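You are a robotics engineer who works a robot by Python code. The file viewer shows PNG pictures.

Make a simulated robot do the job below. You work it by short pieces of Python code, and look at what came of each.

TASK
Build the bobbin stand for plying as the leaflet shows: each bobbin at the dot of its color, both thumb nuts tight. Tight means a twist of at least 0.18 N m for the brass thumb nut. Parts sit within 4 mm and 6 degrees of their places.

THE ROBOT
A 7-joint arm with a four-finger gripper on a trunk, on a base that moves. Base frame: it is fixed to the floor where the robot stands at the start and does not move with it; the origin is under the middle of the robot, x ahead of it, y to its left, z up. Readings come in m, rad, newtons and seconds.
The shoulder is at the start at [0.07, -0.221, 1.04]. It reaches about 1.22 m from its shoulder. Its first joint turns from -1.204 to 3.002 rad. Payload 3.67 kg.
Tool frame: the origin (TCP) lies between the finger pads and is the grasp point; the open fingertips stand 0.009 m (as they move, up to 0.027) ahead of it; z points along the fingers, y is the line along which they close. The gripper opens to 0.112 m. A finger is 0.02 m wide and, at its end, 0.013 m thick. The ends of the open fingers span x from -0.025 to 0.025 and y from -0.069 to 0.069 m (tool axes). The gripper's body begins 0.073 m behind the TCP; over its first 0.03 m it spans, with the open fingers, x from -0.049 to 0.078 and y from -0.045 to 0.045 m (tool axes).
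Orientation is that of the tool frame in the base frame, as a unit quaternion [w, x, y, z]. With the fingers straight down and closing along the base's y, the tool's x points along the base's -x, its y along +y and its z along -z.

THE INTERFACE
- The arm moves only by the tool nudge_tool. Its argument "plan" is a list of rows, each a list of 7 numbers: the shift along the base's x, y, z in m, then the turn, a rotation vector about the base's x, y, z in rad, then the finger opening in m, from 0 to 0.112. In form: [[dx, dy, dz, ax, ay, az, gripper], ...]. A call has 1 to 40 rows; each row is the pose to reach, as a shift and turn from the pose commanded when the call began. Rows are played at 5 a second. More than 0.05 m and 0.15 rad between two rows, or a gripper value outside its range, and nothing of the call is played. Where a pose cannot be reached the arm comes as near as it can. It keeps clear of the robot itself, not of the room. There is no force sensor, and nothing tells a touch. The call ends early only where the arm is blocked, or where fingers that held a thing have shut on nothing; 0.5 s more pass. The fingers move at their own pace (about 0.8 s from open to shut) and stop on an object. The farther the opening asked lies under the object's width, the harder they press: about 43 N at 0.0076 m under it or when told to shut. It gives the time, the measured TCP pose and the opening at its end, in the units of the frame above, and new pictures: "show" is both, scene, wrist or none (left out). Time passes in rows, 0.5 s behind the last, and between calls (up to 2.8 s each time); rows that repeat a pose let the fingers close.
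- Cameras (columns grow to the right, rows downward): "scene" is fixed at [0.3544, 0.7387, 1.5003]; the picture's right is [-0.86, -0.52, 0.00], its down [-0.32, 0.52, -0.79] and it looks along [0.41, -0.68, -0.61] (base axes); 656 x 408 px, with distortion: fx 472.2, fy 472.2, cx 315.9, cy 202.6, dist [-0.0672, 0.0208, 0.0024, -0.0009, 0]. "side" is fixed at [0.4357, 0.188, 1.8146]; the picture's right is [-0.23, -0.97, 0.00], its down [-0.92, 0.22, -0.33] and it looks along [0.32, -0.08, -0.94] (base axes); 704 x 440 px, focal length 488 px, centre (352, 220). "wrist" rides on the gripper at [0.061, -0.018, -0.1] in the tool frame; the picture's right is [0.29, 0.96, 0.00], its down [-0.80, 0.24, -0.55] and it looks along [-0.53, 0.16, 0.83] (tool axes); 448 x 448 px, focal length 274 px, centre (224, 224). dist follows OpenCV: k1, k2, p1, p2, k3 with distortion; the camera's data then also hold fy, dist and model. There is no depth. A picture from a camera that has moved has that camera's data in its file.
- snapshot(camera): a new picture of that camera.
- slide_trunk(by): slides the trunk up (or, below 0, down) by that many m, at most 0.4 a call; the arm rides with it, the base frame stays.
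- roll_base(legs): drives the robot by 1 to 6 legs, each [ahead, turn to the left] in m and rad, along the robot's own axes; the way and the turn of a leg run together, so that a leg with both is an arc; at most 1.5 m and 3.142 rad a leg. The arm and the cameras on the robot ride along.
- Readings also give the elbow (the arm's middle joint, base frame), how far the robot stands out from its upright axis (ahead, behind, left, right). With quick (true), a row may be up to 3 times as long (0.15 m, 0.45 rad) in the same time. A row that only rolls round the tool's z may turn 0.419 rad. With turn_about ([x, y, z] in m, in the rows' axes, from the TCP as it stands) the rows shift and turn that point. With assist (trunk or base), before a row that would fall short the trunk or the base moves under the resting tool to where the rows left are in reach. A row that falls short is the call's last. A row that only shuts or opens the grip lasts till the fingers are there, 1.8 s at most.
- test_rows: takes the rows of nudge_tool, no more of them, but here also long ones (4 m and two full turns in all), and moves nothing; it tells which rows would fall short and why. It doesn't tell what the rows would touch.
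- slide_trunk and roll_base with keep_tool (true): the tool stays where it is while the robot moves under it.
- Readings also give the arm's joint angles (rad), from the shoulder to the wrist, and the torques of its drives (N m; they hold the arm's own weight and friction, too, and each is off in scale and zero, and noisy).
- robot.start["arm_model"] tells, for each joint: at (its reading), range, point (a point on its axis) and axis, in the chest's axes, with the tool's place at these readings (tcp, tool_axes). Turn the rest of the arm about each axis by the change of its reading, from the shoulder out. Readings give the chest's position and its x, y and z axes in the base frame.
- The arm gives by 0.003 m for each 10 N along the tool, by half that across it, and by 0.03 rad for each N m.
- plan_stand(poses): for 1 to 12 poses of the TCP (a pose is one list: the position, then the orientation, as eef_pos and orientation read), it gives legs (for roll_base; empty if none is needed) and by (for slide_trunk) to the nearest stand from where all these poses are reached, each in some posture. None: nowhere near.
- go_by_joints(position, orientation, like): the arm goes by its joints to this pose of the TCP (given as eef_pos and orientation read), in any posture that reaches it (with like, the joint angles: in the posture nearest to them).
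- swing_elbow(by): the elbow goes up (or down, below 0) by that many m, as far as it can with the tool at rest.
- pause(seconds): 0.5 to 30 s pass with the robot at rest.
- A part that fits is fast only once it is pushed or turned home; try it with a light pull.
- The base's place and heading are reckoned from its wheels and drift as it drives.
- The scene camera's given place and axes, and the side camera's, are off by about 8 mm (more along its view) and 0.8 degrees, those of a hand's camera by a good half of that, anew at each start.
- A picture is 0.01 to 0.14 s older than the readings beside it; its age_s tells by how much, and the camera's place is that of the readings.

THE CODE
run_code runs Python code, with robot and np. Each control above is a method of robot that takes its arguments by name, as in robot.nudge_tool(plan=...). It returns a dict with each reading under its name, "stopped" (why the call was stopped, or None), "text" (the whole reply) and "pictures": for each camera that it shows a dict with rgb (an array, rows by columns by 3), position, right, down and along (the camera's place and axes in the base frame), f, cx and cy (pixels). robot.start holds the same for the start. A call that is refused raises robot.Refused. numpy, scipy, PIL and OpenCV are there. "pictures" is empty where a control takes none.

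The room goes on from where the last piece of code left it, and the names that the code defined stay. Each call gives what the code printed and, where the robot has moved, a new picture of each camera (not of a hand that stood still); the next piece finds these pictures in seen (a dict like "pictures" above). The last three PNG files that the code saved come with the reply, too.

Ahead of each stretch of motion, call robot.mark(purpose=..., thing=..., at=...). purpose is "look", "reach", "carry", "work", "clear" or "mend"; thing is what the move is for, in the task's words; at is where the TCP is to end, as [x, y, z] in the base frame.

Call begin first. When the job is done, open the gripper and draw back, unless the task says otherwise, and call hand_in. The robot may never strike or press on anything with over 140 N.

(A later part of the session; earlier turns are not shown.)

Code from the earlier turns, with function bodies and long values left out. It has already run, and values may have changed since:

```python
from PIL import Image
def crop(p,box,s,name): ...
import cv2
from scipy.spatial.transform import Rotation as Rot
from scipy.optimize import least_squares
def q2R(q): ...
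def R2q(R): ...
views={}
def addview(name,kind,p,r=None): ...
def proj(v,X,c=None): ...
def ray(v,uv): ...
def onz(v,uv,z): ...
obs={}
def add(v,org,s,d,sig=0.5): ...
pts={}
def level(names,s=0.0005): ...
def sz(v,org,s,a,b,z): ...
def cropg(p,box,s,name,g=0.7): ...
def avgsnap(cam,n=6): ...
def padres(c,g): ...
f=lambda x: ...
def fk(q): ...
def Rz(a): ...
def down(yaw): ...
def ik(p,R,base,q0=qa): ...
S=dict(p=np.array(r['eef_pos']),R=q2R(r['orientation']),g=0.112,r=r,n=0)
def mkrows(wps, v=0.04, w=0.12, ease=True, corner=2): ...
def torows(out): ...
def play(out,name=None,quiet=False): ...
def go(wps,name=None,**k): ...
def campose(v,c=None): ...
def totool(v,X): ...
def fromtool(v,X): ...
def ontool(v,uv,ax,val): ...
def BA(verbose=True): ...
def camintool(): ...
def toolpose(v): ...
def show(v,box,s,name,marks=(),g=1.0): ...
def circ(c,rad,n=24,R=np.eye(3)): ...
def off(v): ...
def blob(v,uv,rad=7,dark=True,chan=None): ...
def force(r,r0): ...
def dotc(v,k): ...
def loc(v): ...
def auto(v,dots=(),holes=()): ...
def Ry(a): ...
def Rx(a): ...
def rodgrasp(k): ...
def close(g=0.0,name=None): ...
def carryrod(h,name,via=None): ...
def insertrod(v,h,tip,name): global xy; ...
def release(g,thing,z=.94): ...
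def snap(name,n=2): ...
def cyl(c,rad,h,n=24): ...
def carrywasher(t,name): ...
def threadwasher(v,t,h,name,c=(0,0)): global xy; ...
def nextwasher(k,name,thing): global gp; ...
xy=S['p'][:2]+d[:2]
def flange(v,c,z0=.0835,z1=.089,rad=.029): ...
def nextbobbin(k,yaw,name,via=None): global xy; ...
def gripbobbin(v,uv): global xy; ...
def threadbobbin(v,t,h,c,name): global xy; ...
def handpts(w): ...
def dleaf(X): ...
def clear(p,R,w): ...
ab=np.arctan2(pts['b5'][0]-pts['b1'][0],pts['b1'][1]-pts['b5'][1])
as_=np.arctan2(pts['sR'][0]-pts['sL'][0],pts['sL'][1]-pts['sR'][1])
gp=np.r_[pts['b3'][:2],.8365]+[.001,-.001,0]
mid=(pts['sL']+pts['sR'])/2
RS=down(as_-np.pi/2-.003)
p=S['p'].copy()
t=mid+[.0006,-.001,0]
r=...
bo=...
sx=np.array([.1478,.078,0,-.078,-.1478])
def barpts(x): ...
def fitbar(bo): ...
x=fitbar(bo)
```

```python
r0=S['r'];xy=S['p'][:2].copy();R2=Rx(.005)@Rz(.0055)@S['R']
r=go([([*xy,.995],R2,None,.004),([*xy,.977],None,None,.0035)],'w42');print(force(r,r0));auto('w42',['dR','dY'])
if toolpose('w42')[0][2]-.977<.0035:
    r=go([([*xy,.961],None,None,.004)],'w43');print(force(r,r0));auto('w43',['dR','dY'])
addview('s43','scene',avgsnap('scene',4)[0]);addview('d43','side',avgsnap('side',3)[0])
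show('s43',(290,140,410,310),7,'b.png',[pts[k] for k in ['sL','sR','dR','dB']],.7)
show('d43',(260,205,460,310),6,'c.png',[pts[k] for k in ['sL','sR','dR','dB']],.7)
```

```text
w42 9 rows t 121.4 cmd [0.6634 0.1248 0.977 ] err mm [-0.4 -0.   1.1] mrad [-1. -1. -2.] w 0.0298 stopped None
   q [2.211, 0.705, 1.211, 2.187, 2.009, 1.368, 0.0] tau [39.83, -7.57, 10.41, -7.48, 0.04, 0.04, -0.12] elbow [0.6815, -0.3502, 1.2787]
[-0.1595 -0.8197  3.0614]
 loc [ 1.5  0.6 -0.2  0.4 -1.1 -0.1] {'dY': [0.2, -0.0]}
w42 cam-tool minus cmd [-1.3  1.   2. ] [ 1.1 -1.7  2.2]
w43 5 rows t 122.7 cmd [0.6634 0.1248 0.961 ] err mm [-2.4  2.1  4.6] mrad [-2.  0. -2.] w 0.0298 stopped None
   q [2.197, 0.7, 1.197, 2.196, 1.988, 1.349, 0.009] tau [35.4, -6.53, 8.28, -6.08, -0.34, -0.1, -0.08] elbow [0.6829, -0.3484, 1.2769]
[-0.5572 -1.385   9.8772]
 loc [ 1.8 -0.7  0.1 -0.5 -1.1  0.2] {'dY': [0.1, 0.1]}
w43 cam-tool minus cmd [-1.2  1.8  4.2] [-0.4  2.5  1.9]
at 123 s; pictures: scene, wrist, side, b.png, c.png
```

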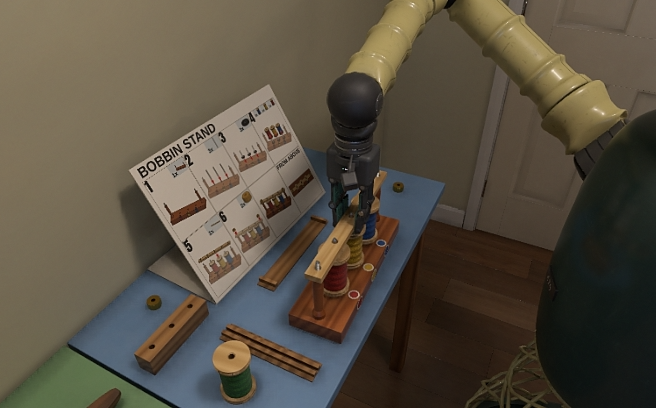

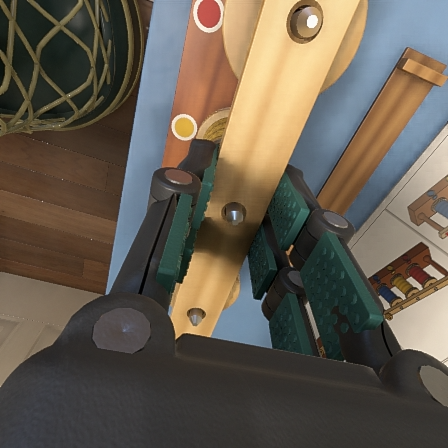

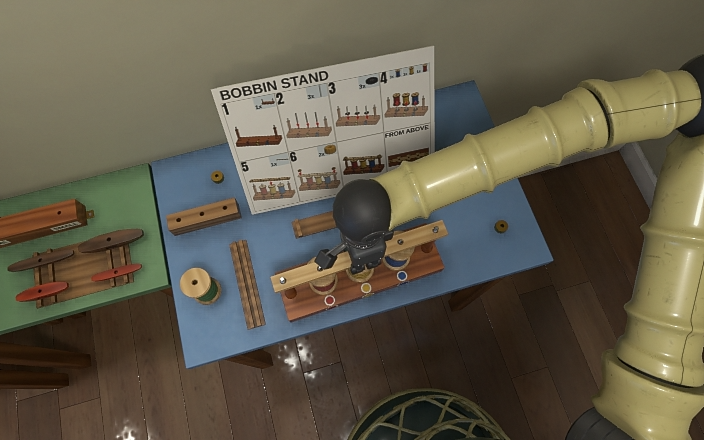

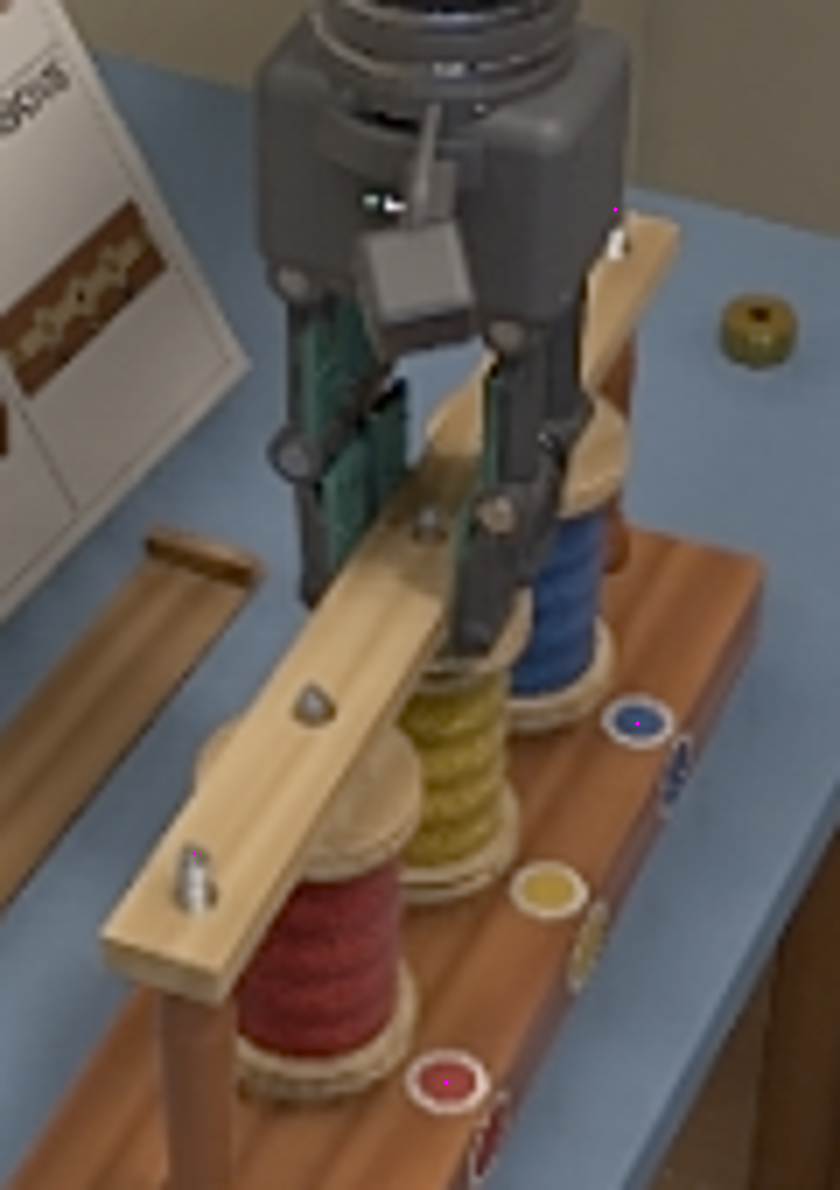

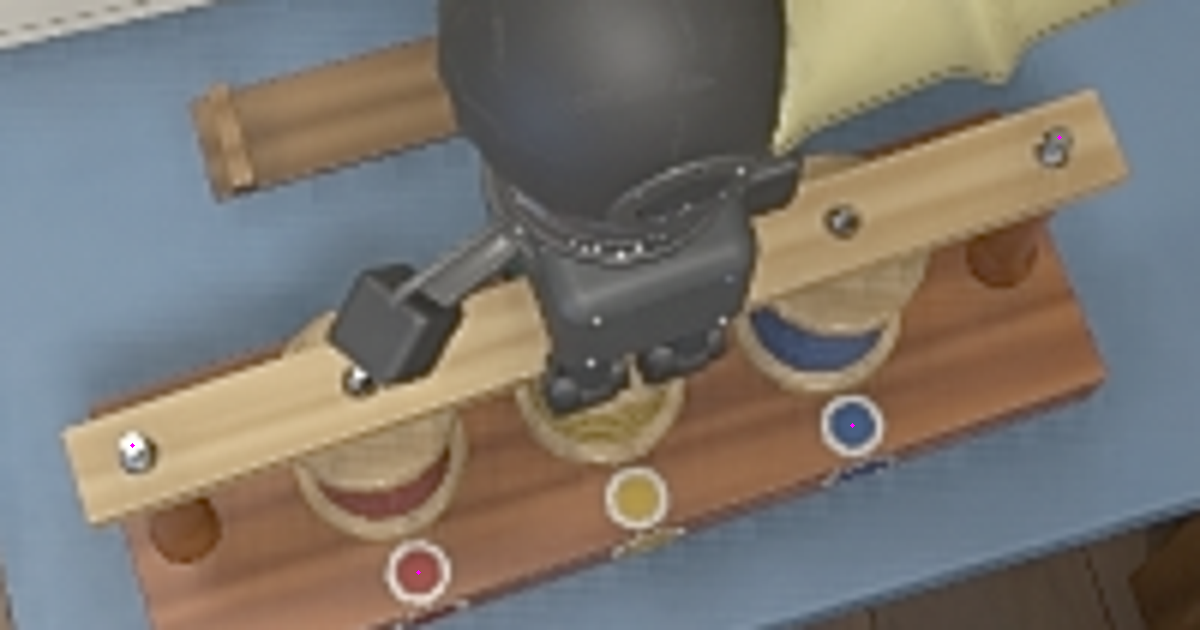

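```python
release(.044,'top bar',.964)
gp=np.r_[pts['nutB'][:2],.827]+[.0008,-.0008,0]
wp=[([*xy,1.002],None,None,.025),([xy[0]+.003,xy[1]-.025,1.02],down(-1.35),None),([gp[0]-.004,-.115,1.012],down(-.5),None),([gp[0],gp[1]+.005,.93],down(-.05),None),([gp[0],gp[1],.858],down(.15),None,.03)]
print(robot.test_rows(plan=torows(mkrows(wp+[(gp,None,None)],w=.135)))['text'])
robot.mark(purpose='reach',thing='first brass thumb nut',at=list(gp))
r=go(wp,'w44',w=.135);off('w44');print(totool('w44',pts['nutB']))
show('w44',(150,110,330,280),6,'a.png',[cyl(pts['nutB'],.0135,.0155),pts['nutB']],.7)
```

```text
2 rows t 123.7 cmd [0.6634 0.1248 0.965 ] err mm [-0.1  1.   0.2] mrad [-2. -3. -2.] w 0.0445 stopped None
every row is in reach
w44 16 rows t 127.3 cmd [ 0.6966 -0.1996  0.858 ] err mm [-0.3  1.3  0.1] mrad [6. 0. 2.] w 0.0441 stopped None
   q [2.086, 1.497, 1.138, 2.375, 1.658, 1.597, -2.093] tau [20.93, -15.27, 11.09, -1.61, -0.06, -0.06, -0.15] elbow [0.4888, -0.6308, 1.0624]
w44 cam-tool minus cmd [-0.   2.  -0.1] [ 2.3 -0.7  8.5]
[ 0.001  -0.0012  0.0432]
at 127 s; pictures: scene, wrist, side, a.png
```

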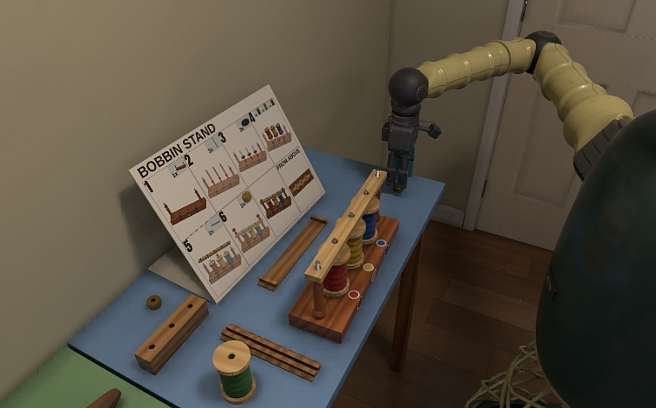

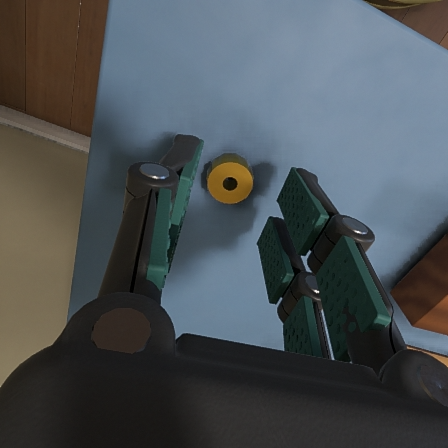

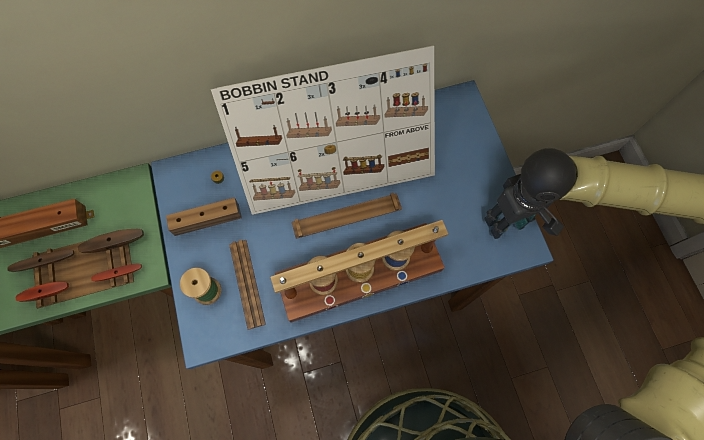

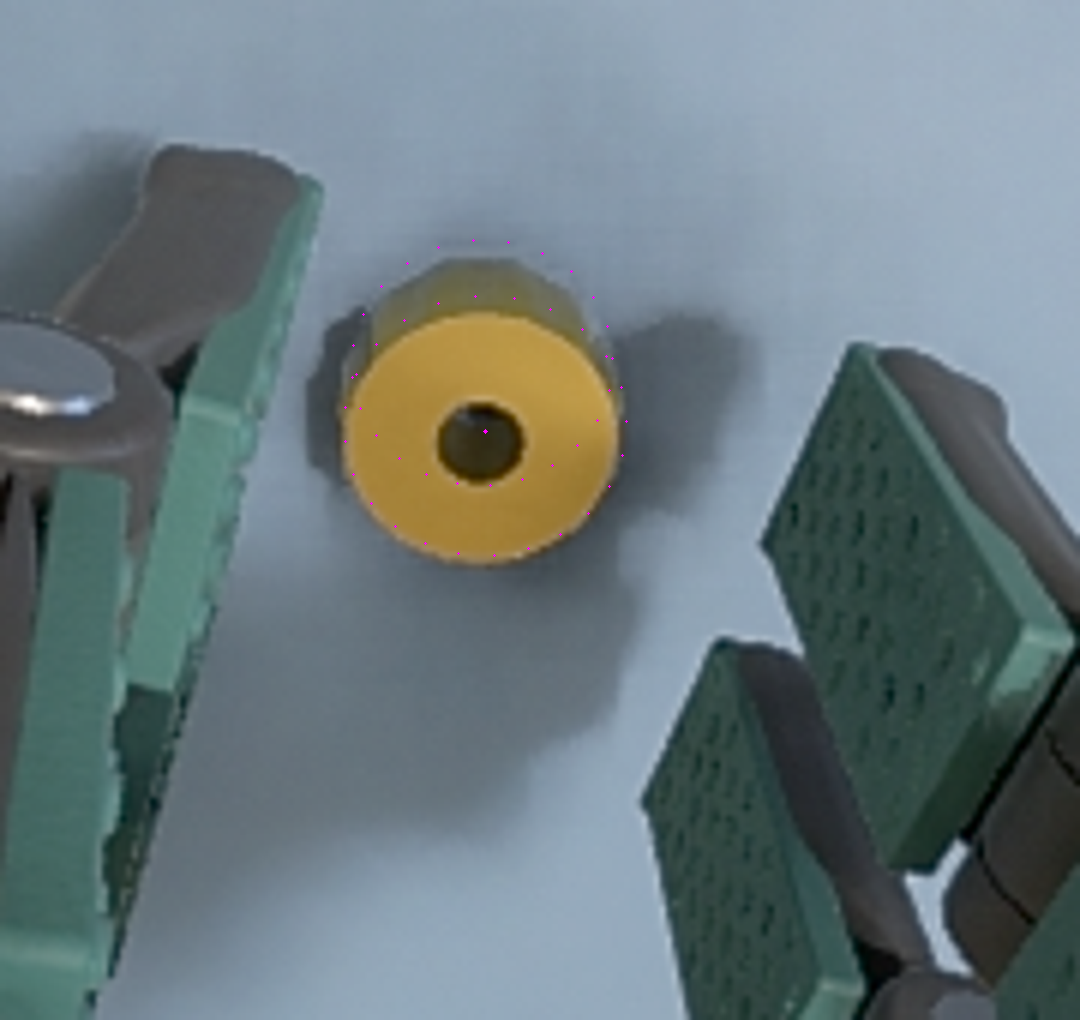

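```python
add('w44',(150,110),6,dict(nutB=(481,443)),.3)
d=onz('w44',obs[('w44','nutB')][0],.814)-toolpose('w44')[0];print(d);xy=S['p'][:2]+d[:2]
r=go([([*xy,.8282],None,None,.012)])
r=close(.016,'w45');off('w45')
t=pts['sR']+[.0005,-.001,0]
robot.mark(purpose='carry',thing='first thumb nut onto the right stud',at=[t[0],t[1],.995])
if .02<r['width']<.028:
    r=go([([*xy,.85],None,None,.015),([xy[0],xy[1]+.02,.95],down(.6),None),([.688,-.095,1.02],down(1.0),None,.035),([t[0]+.001,t[1]-.015,1.025],down(1.27),None,.03),([t[0],t[1],1.008],down(1.3),None,.015)],'w46',w=.135)
    auto('w46',['dB','dY'])
    show('w46',(60,0,448,360),3,'b.png',[pts[k] for k in ['cFR','cNR','sR','dB','dY']],.8)
    show('w46',(170,130,300,260),8,'a.png',[fromtool('w46',np.vstack([circ([0,0,.015],.013),circ([0,0,.029],.013)])),pts['sR'],circ([*pts['sR'][:2],.953],.0065)],.7)
```

```text
[ 0.0008 -0.0008 -0.0439]
 4 rows t 128.7 cmd [ 0.6973 -0.2004  0.8282] err mm [-0.3  1.9  0.2] mrad [4. 0. 2.] w 0.0442 stopped None
   q [2.054, 1.499, 1.101, 2.377, 1.604, 1.55, -2.094] tau [19.7, -16.06, 10.52, -1.27, -0.07, -0.03, 0.18] elbow [0.4902, -0.6353, 1.0589]
w45 1 rows t 129.4 cmd [ 0.6973 -0.2004  0.8282] err mm [-0.7  0.4  0.3] mrad [-2. -4.  2.] w 0.0261 stopped None
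w45 cam-tool minus cmd [-0.4  0.4  1.1] [-4.  -5.4  4.7]
w46 13 rows t 132.4 cmd [ 0.6795 -0.0222  1.008 ] err mm [ 0.4  1.1 -0.7] mrad [-4. -1. -0.] w 0.0261 stopped None
   q [2.161, 1.049, 1.356, 2.278, 1.983, 1.618, -2.906] tau [32.93, -12.87, 10.57, -6.7, -0.28, -0.04, -0.1] elbow [0.632, -0.4981, 1.1924]
 loc [ -3.4   6.9  -6.1  -8.5   0.2 -19.7] {'dB': [6.8, 5.3], 'dY': [-7.2, -5.7]}
w46 cam-tool minus cmd [-4.1  8.8 -5.2] [-13.3  -2.3 -15.4]
at 132 s; pictures: scene, wrist, side, b.png, a.png
```

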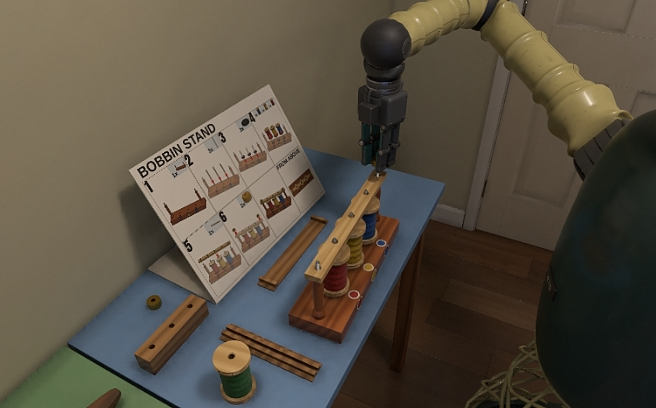

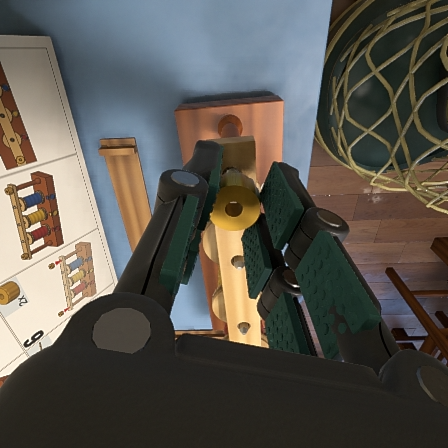

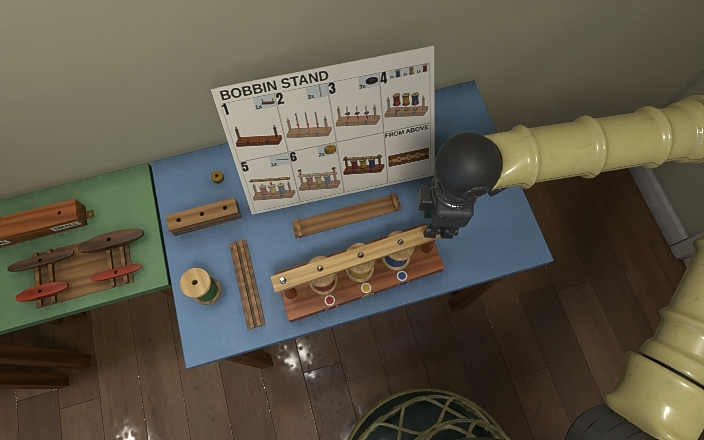

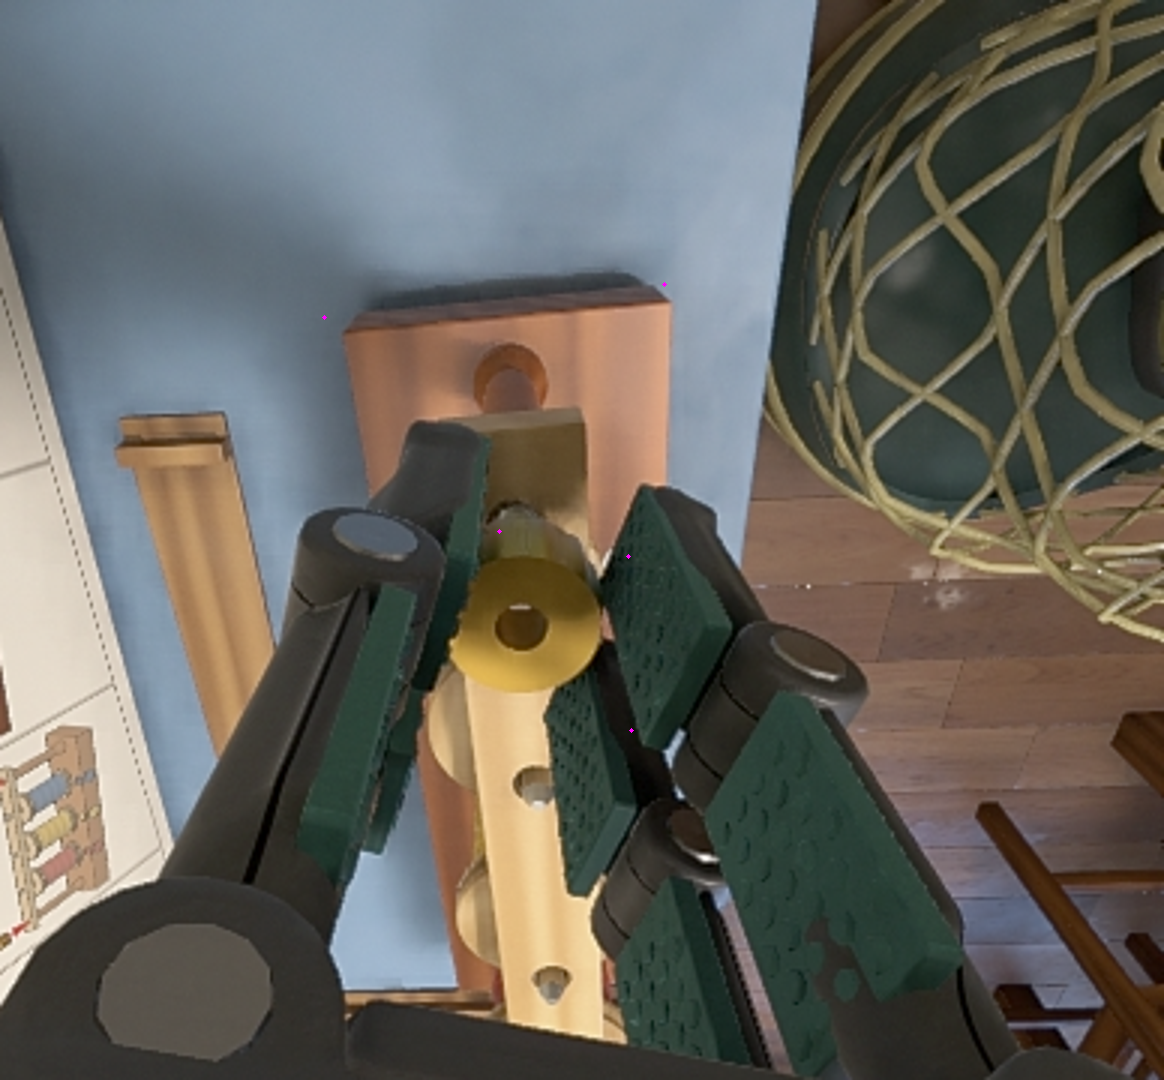

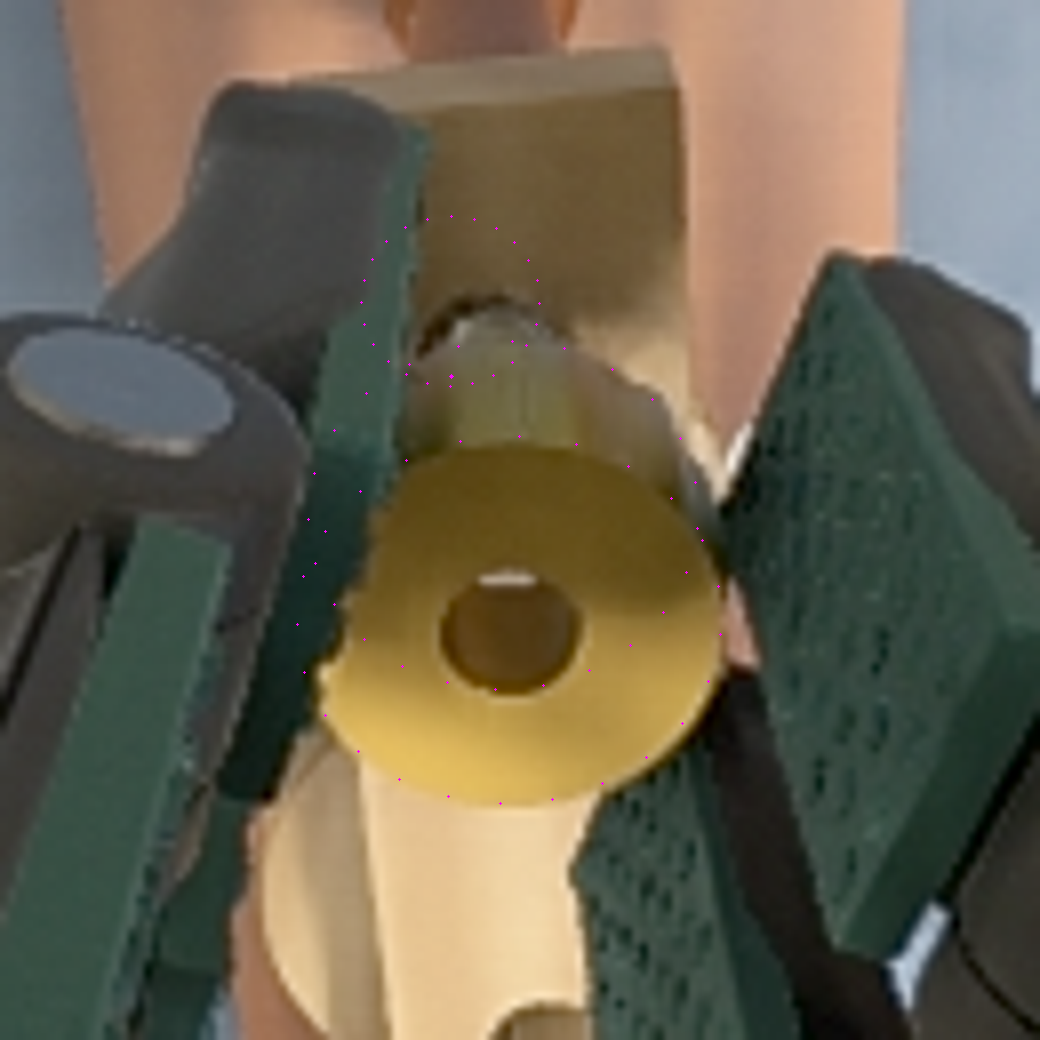

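```python
for k in ['dB','dY']: obs.pop(('w46',k))
views['w46']['d']=np.zeros(6)
add('w46',(60,0),3,dict(cFR=(344,331),cNR=(672,303)),.4);add('w46',(0,0),1,dict(lBR=(49.5,36)),.8)
BA(['sR','sL','nutA','nutB']);off('w46')
print(totool('w46',pts['sR']),ontool('w46',np.array([511,633])/8+[170,130],2,.015))
print(onz('w46',np.array([539,800])/3+[60,0],.9607),onz('w46',np.array([553,1002])/3+[60,0],.9607))
show('w46',(200,100,270,200),11,'a.png',[circ([*pts['sR'][:2],.953],.0065),circ([*pts['sR'][:2],.835],.012)],.6)
addview('s46','scene',avgsnap('scene',4)[0])
show('s46',(355,140,405,200),16,'b.png',[pts['sR'],fromtool('w46',[0,0,.029])],.6)
```

```text
cost 240.29769432117317 n 527 wrist [-0.0052 -0.0016 -0.0043  0.0037 -0.0038 -0.0005] [0.0002 0.0002 0.0003 0.0011 0.001  0.0009]
 d w43 [ 1.5 -0.8  0.2 -0.5 -0.9  0.2]
 d w44 [-0.9  0.1 -0.3  0.   0.2 -0. ]
 d w46 [ 0.5 -0.2  0.1 -0.1 -0.3 -0. ]
  big side kFL [-0.1472 -1.5182]
nutA [0.9492 0.3906 0.8147] [0.0007 0.0005 0.0009]
nutB [ 0.6958 -0.1985  0.8149] [0.0004 0.0005 0.0008]
sL [0.6465 0.2729 0.967 ] [0.0003 0.0003 0.0005]
sR [ 0.6788 -0.0211  0.9667] [0.0005 0.0004 0.0007]
w46 cam-tool minus cmd [-0.2  1.7  1. ] [-4.9 -2.8  4.3]
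[0.0005 0.0005 0.0423] [-0.0001  0.0003  0.015 ]
[0.6713 0.0471 0.9607] [0.663  0.1265 0.9607]
at 132 s; pictures: a.png, b.png
```

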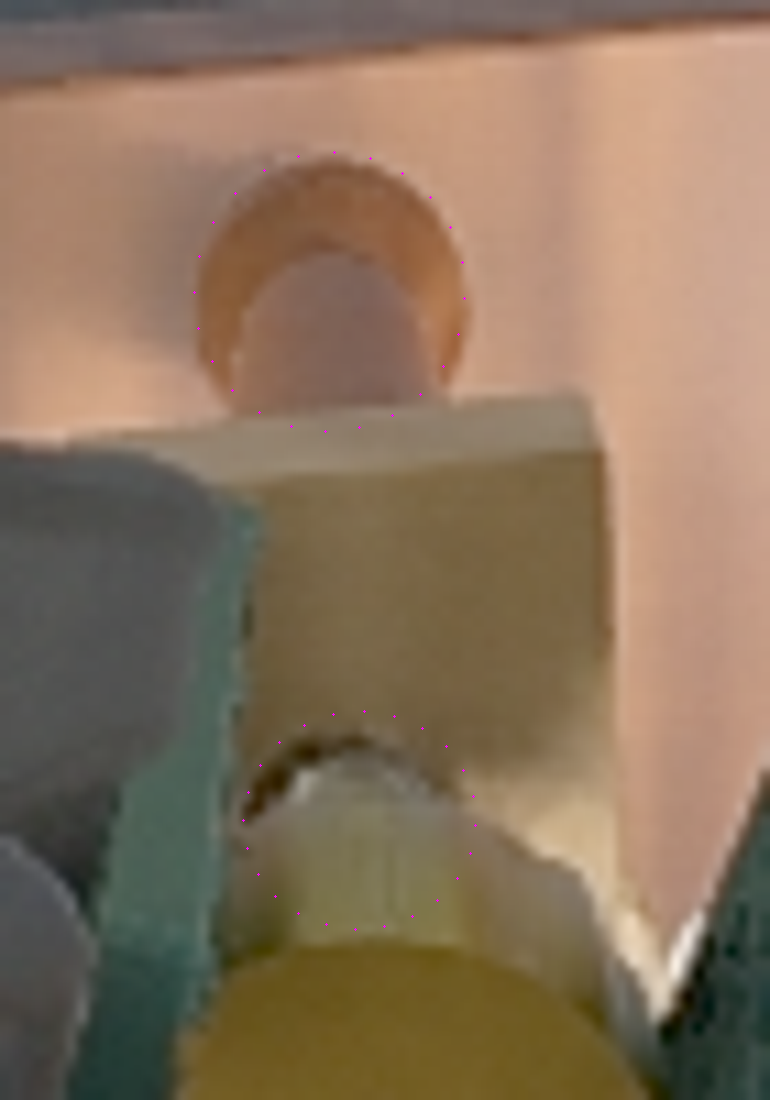

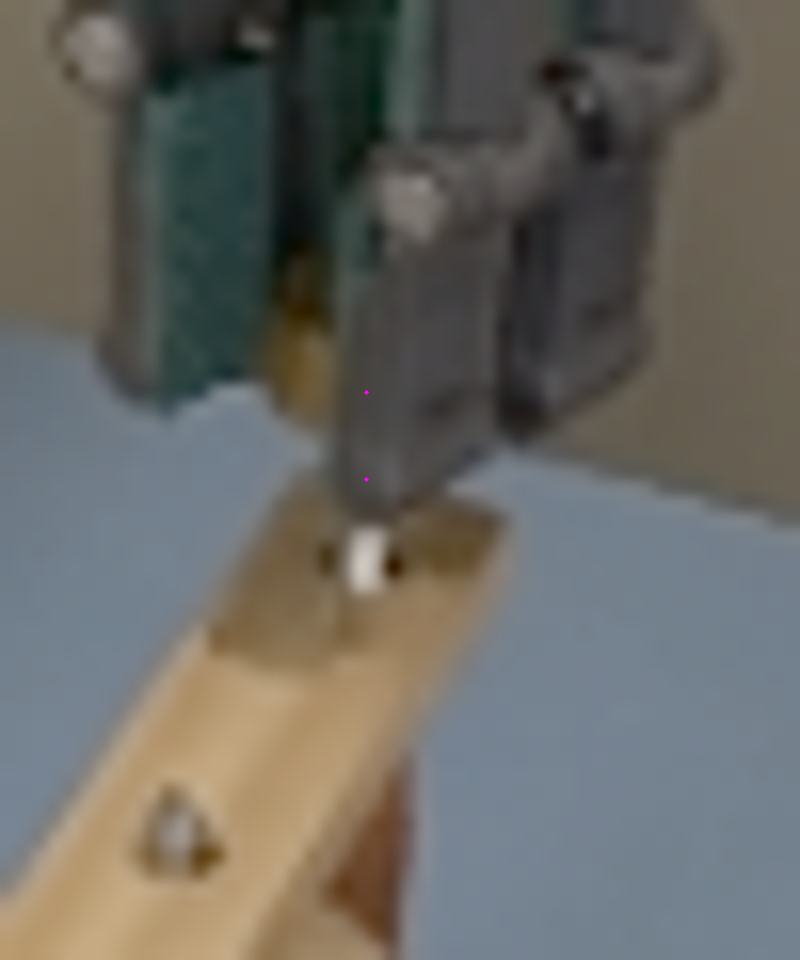

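```python
r0=S['r'];d=pts['sR']-fromtool('w46',[0,.0002,.03]);xy=S['p'][:2]+d[:2]*.8
r=go([([*xy,.998],None,None,.005),([*xy,.992],None,None,.003)],'w47');off('w47');print(force(r,r0))
def corner(v,ks):
    g=cv2.cvtColor(views[v]['p']['rgb'],cv2.COLOR_RGB2LAB)[...,1].astype(np.float32)
    for k in ks:
        u=proj(v,pts[k])
        if u.min()>8 and u.max()<440:
            c=cv2.cornerSubPix(g,np.float32([[u-.5]]),(6,6),(-1,-1),(3,30,.01))[0,0]+.5
            if np.linalg.norm(c-u)<5: obs[(v,k)]=(c.astype(float),.6)
show('w47',(150,80,320,260),6,'a.png',[fromtool('w47',circ([0,0,.015],.013)),pts['sR'],pts['cFR'],pts['cNR']],.7)
```

```text
w47 6 rows t 133.9 cmd [ 0.6792 -0.0226  0.992 ] err mm [-0.5  1.4  0.1] mrad [-3.  0. -0.] w 0.0261 stopped None
   q [2.145, 1.056, 1.34, 2.292, 1.957, 1.597, -2.902] tau [31.35, -11.04, 9.59, -7.88, -0.05, 0.22, -0.08] elbow [0.628, -0.4978, 1.1874]
w47 cam-tool minus cmd [0.4 1.9 0.5] [-3.3 -3.4  2.6]
[-1.2491  1.4715  0.1541]
at 134 s; pictures: scene, wrist, side, a.png
```

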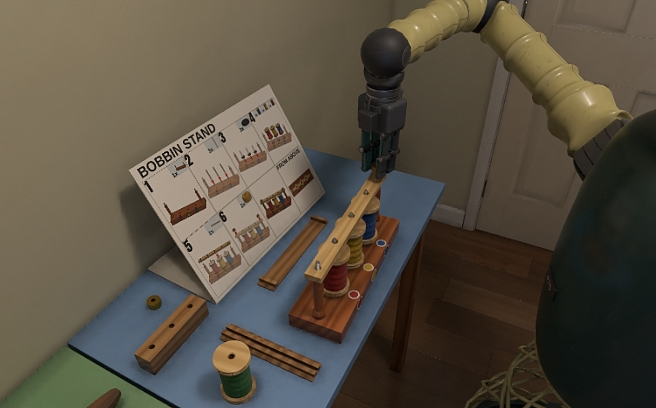

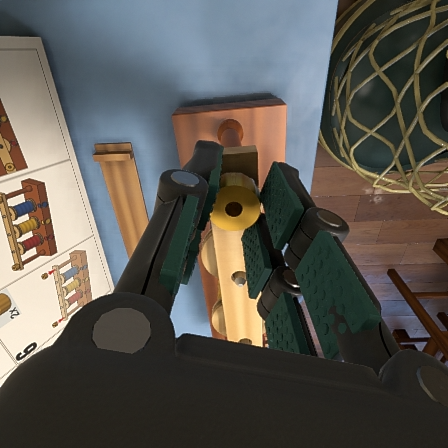

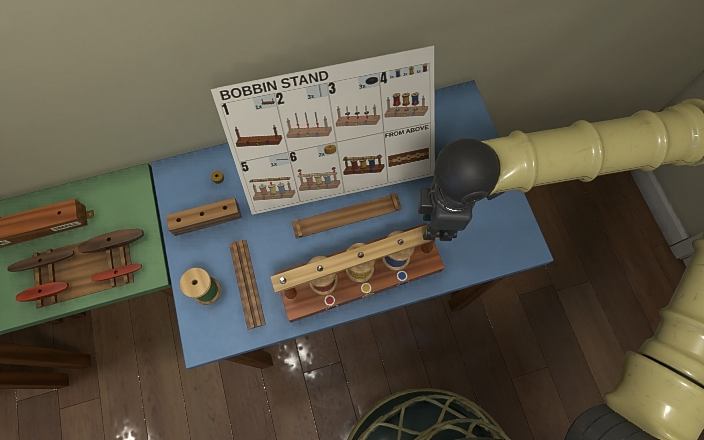

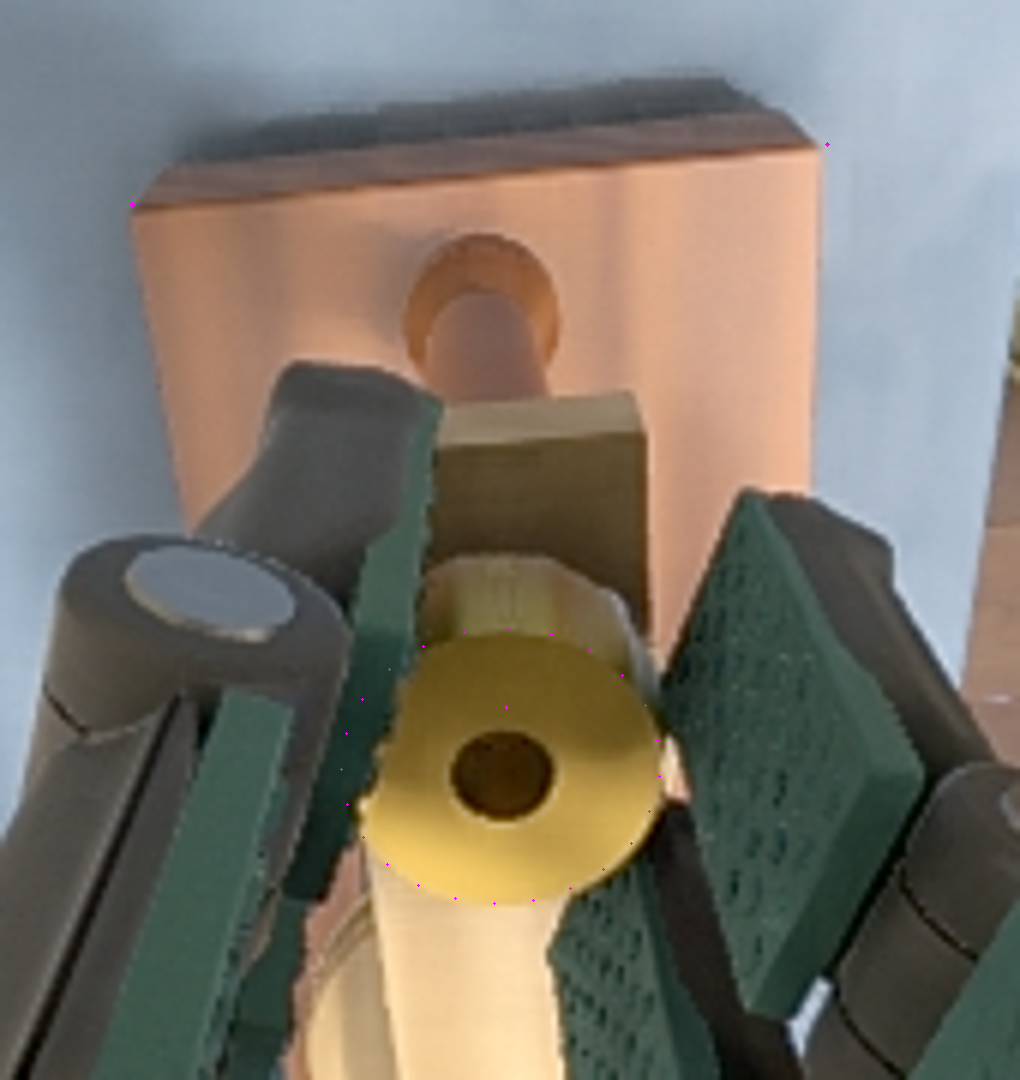

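```python
corner('w47',['cFR','cNR']);loc('w47')
r=go([([*xy,.988],None,None,.002)],'w48');off('w48');print(force(r,r0))
corner('w48',['cFR','cNR']);loc('w48')
show('w48',(150,80,320,260),6,'a.png',[fromtool('w48',circ([0,0,.015],.013)),pts['sR'],pts['cFR'],pts['cNR']],.7)
print(r['text'])
```

```text
loc [-0.5 -0.7  0.  -0.5  0.6 -1.1] {'cFR': [-0.1, -0.9], 'cNR': [0.3, 0.6]}
w47 cam-tool minus cmd [-0.1  1.3  0.5] [-3.8 -2.8  1.5]
w48 2 rows t 134.6 cmd [ 0.6792 -0.0226  0.988 ] err mm [0.3 1.6 0.5] mrad [-3.  0. -0.] w 0.0257 stopped None
   q [2.14, 1.058, 1.335, 2.295, 1.95, 1.592, -2.902] tau [32.58, -10.25, 10.79, -6.71, -0.57, 0.73, 0.01] elbow [0.6273, -0.4981, 1.1857]
w48 cam-tool minus cmd [0.5 2.4 1.1] [-0.2 -1.9  2.5]
[-0.4252  3.6265 -1.0092]
 loc [-0.3 -1.2 -0.2 -0.9  0.4 -0.8] {'cFR': [0.0, -0.8], 'cNR': [0.1, 0.3]}
w48 cam-tool minus cmd [0.3 1.3 0.9] [-1.1 -1.5  1.7]
clock: 134.6
eef_pos: [0.6795, -0.021, 0.9885]
orientation: [-0.001, -0.605, 0.796, -0.001]
width: 0.0257
joint angles: [2.14, 1.058, 1.335, 2.295, 1.95, 1.592, -2.902]
joint torques: [32.58, -10.25, 10.79, -6.71, -0.57, 0.73, 0.01]
elbow: [0.6273, -0.4981, 1.1857]
joints allow a turn about the tool's z of: [6.283, 0.0]
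trunk travel left (down, up): [-0.488, 0.352]
robot x, y, heading: [0.1166, 0.0197, 0.329]
stands out: [0.571, 0.28, 0.3, 0.739]
chest position: [0.1185, 0.019, 1.0408]
chest axes: [[0.9457, 0.3249, -0.0001], [-0.3249, 0.9457, 0.0002], [0.0002, -0.0002, 1.0]]
at 135 s; pictures: scene, wrist, side, a.png
```

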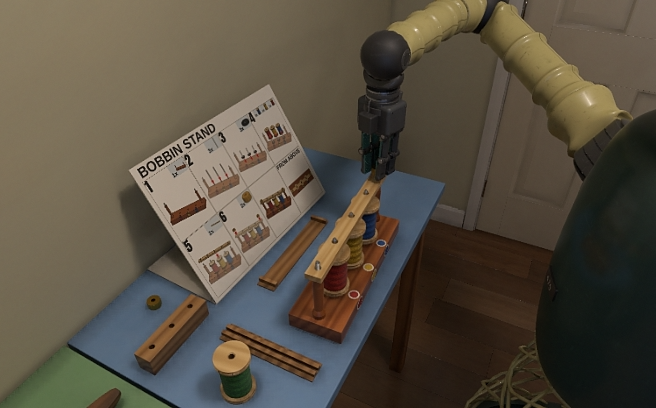

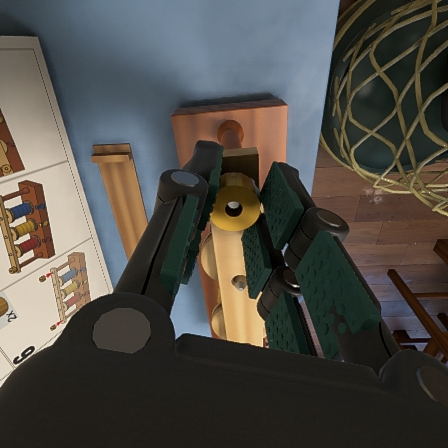

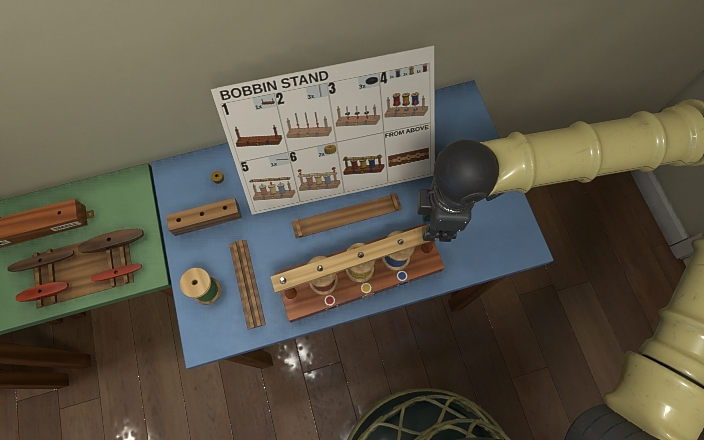

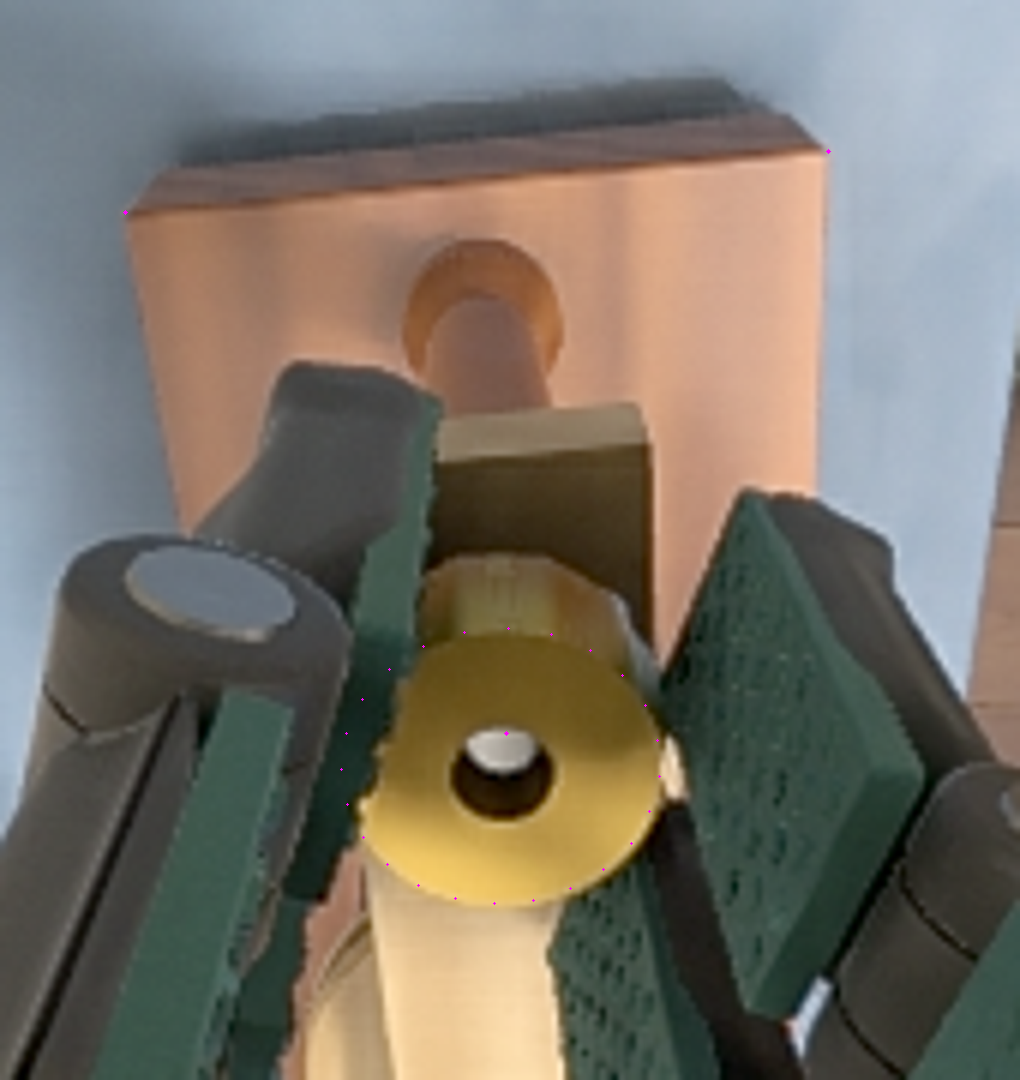

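```python
r=go([([xy[0],xy[1]+.0003,.9855],None,None,.003)],'w49');xy=S['p'][:2].copy();off('w49');print(force(r,r0))
corner('w49',['cFR','cNR']);loc('w49')
show('w49',(150,80,320,260),6,'a.png',[fromtool('w49',circ([0,0,.015],.013)),pts['sR'],pts['cFR'],pts['cNR']],.7)
```

```text
w49 1 rows t 135.1 cmd [ 0.6792 -0.0223  0.9855] err mm [0.3 1.3 1.6] mrad [ 2.  1. -0.] w 0.0257 stopped None
   q [2.138, 1.058, 1.335, 2.295, 1.948, 1.59, -2.902] tau [30.15, -11.82, 10.94, -5.79, -0.61, 0.69, 0.09] elbow [0.6273, -0.4981, 1.1857]
w49 cam-tool minus cmd [-1.   0.7  2.6] [ 0.3 -2.   3.7]
[0.5141 3.1095 0.1314]
 loc [ 0.7  0.2  0.   0.1 -0.3 -1.1] {'cFR': [-0.2, -0.8], 'cNR': [-0.1, 0.8]}
w49 cam-tool minus cmd [-0.3  0.9  2.6] [ 0.4 -2.4  2.6]
at 135 s; pictures: scene, wrist, side, a.png
```

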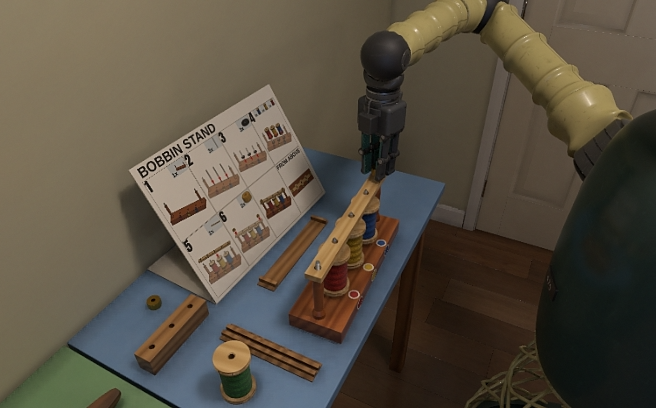

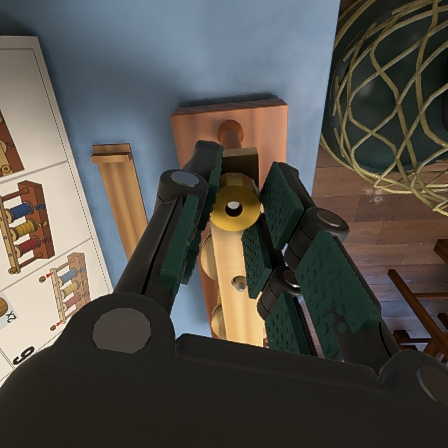

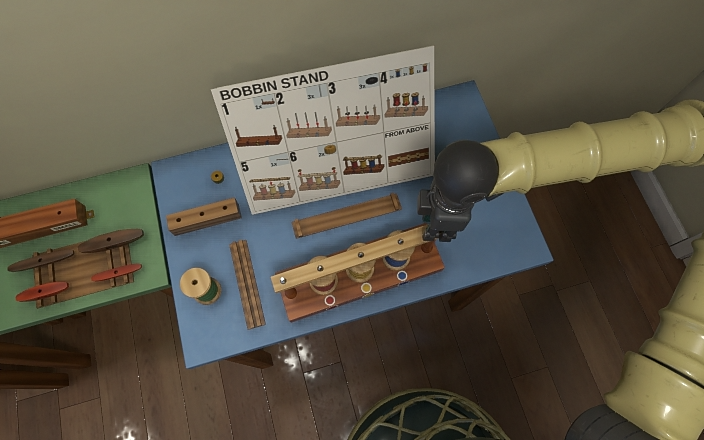

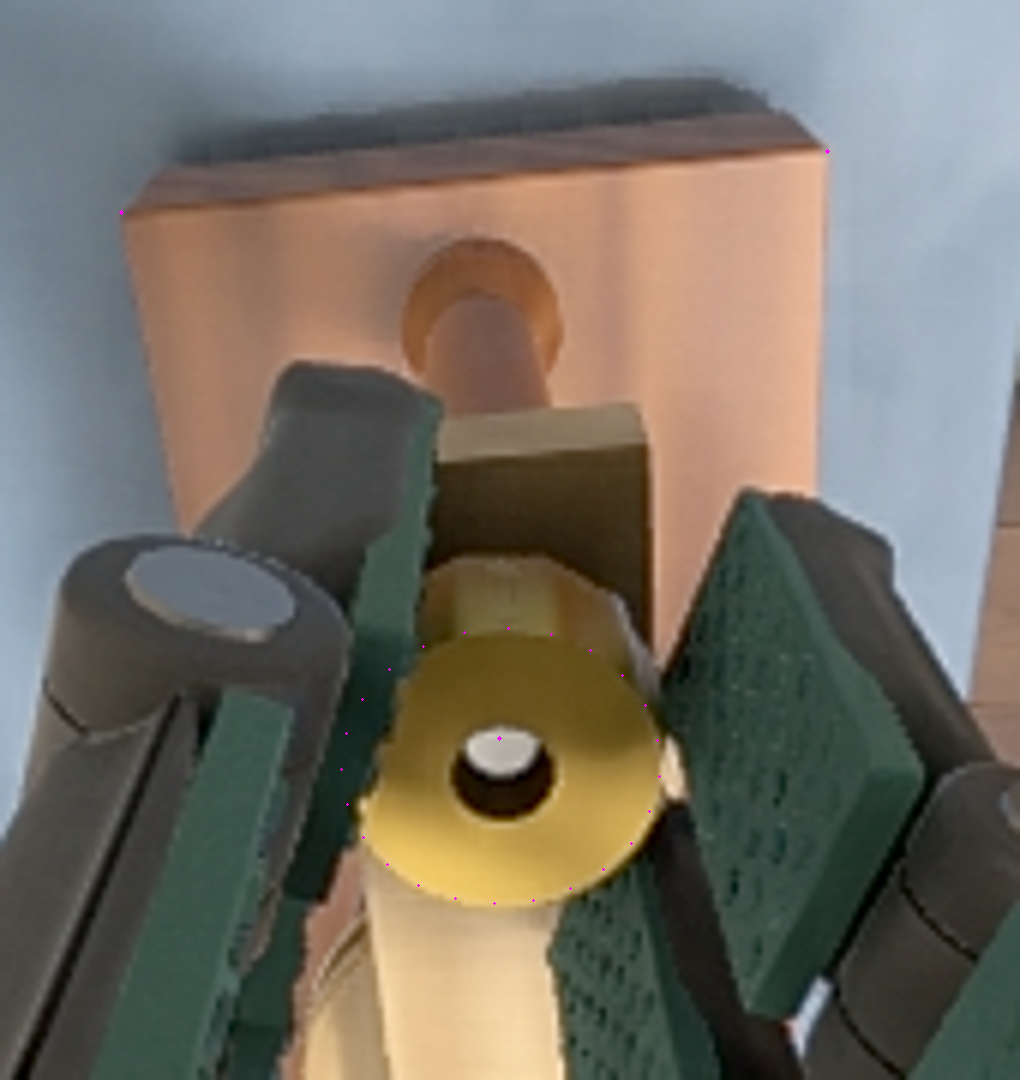

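```python
def roll(a,dz=0,name=None,g=None,step=.38,dxy=(0,0)):
    n=int(np.ceil(abs(a)/step-1e-9));g=S['g'] if g is None else g
    out=[[S['p']+np.r_[dxy,dz]*(i+1)/n,Rz(-a*(i+1)/n)@S['R'],g] for i in range(n)]
    return play(out,name)
def torows(out): return [list(map(float,np.r_[p-S['p'],Rot.from_matrix(R@S['R'].T).as_rotvec(),min(max(g,0),.112)])) for p,R,g in out]
robot.mark(purpose='work',thing='screw down first thumb nut',at=[*xy,.982])
r=roll(1.9,-.0005,'w50');off('w50');print(force(r,r0))
def strip(vs,name,box=(205,180,265,240),s=6):
    L=[np.array(Image.fromarray((255*(views[v]['p']['rgb']/255.)**.7).astype(np.uint8)).crop(box).resize(((box[2]-box[0])*s,(box[3]-box[1])*s),Image.BICUBIC)) for v in vs]
    Image.fromarray(np.hstack(L)).save(name)
strip(['w48','w49','w50'],'a.png')
```

```text
w50 5 rows t 136.5 cmd [ 0.6792 -0.0223  0.985 ] err mm [0.5 1.  1.7] mrad [-2.  1. -1.] w 0.0257 stopped None
   q [2.283, 1.033, 1.168, 2.295, 1.977, 1.513, -1.031] tau [30.1, -15.66, 9.09, -7.36, 0.25, -0.41, -0.23] elbow [0.6148, -0.5007, 1.2235]
w50 cam-tool minus cmd [-1.1  0.7  3.1] [-2.4  1.5 -0.2]
[-0.4422 -1.8614  2.3017]
at 137 s; pictures: scene, wrist, side, a.png
```

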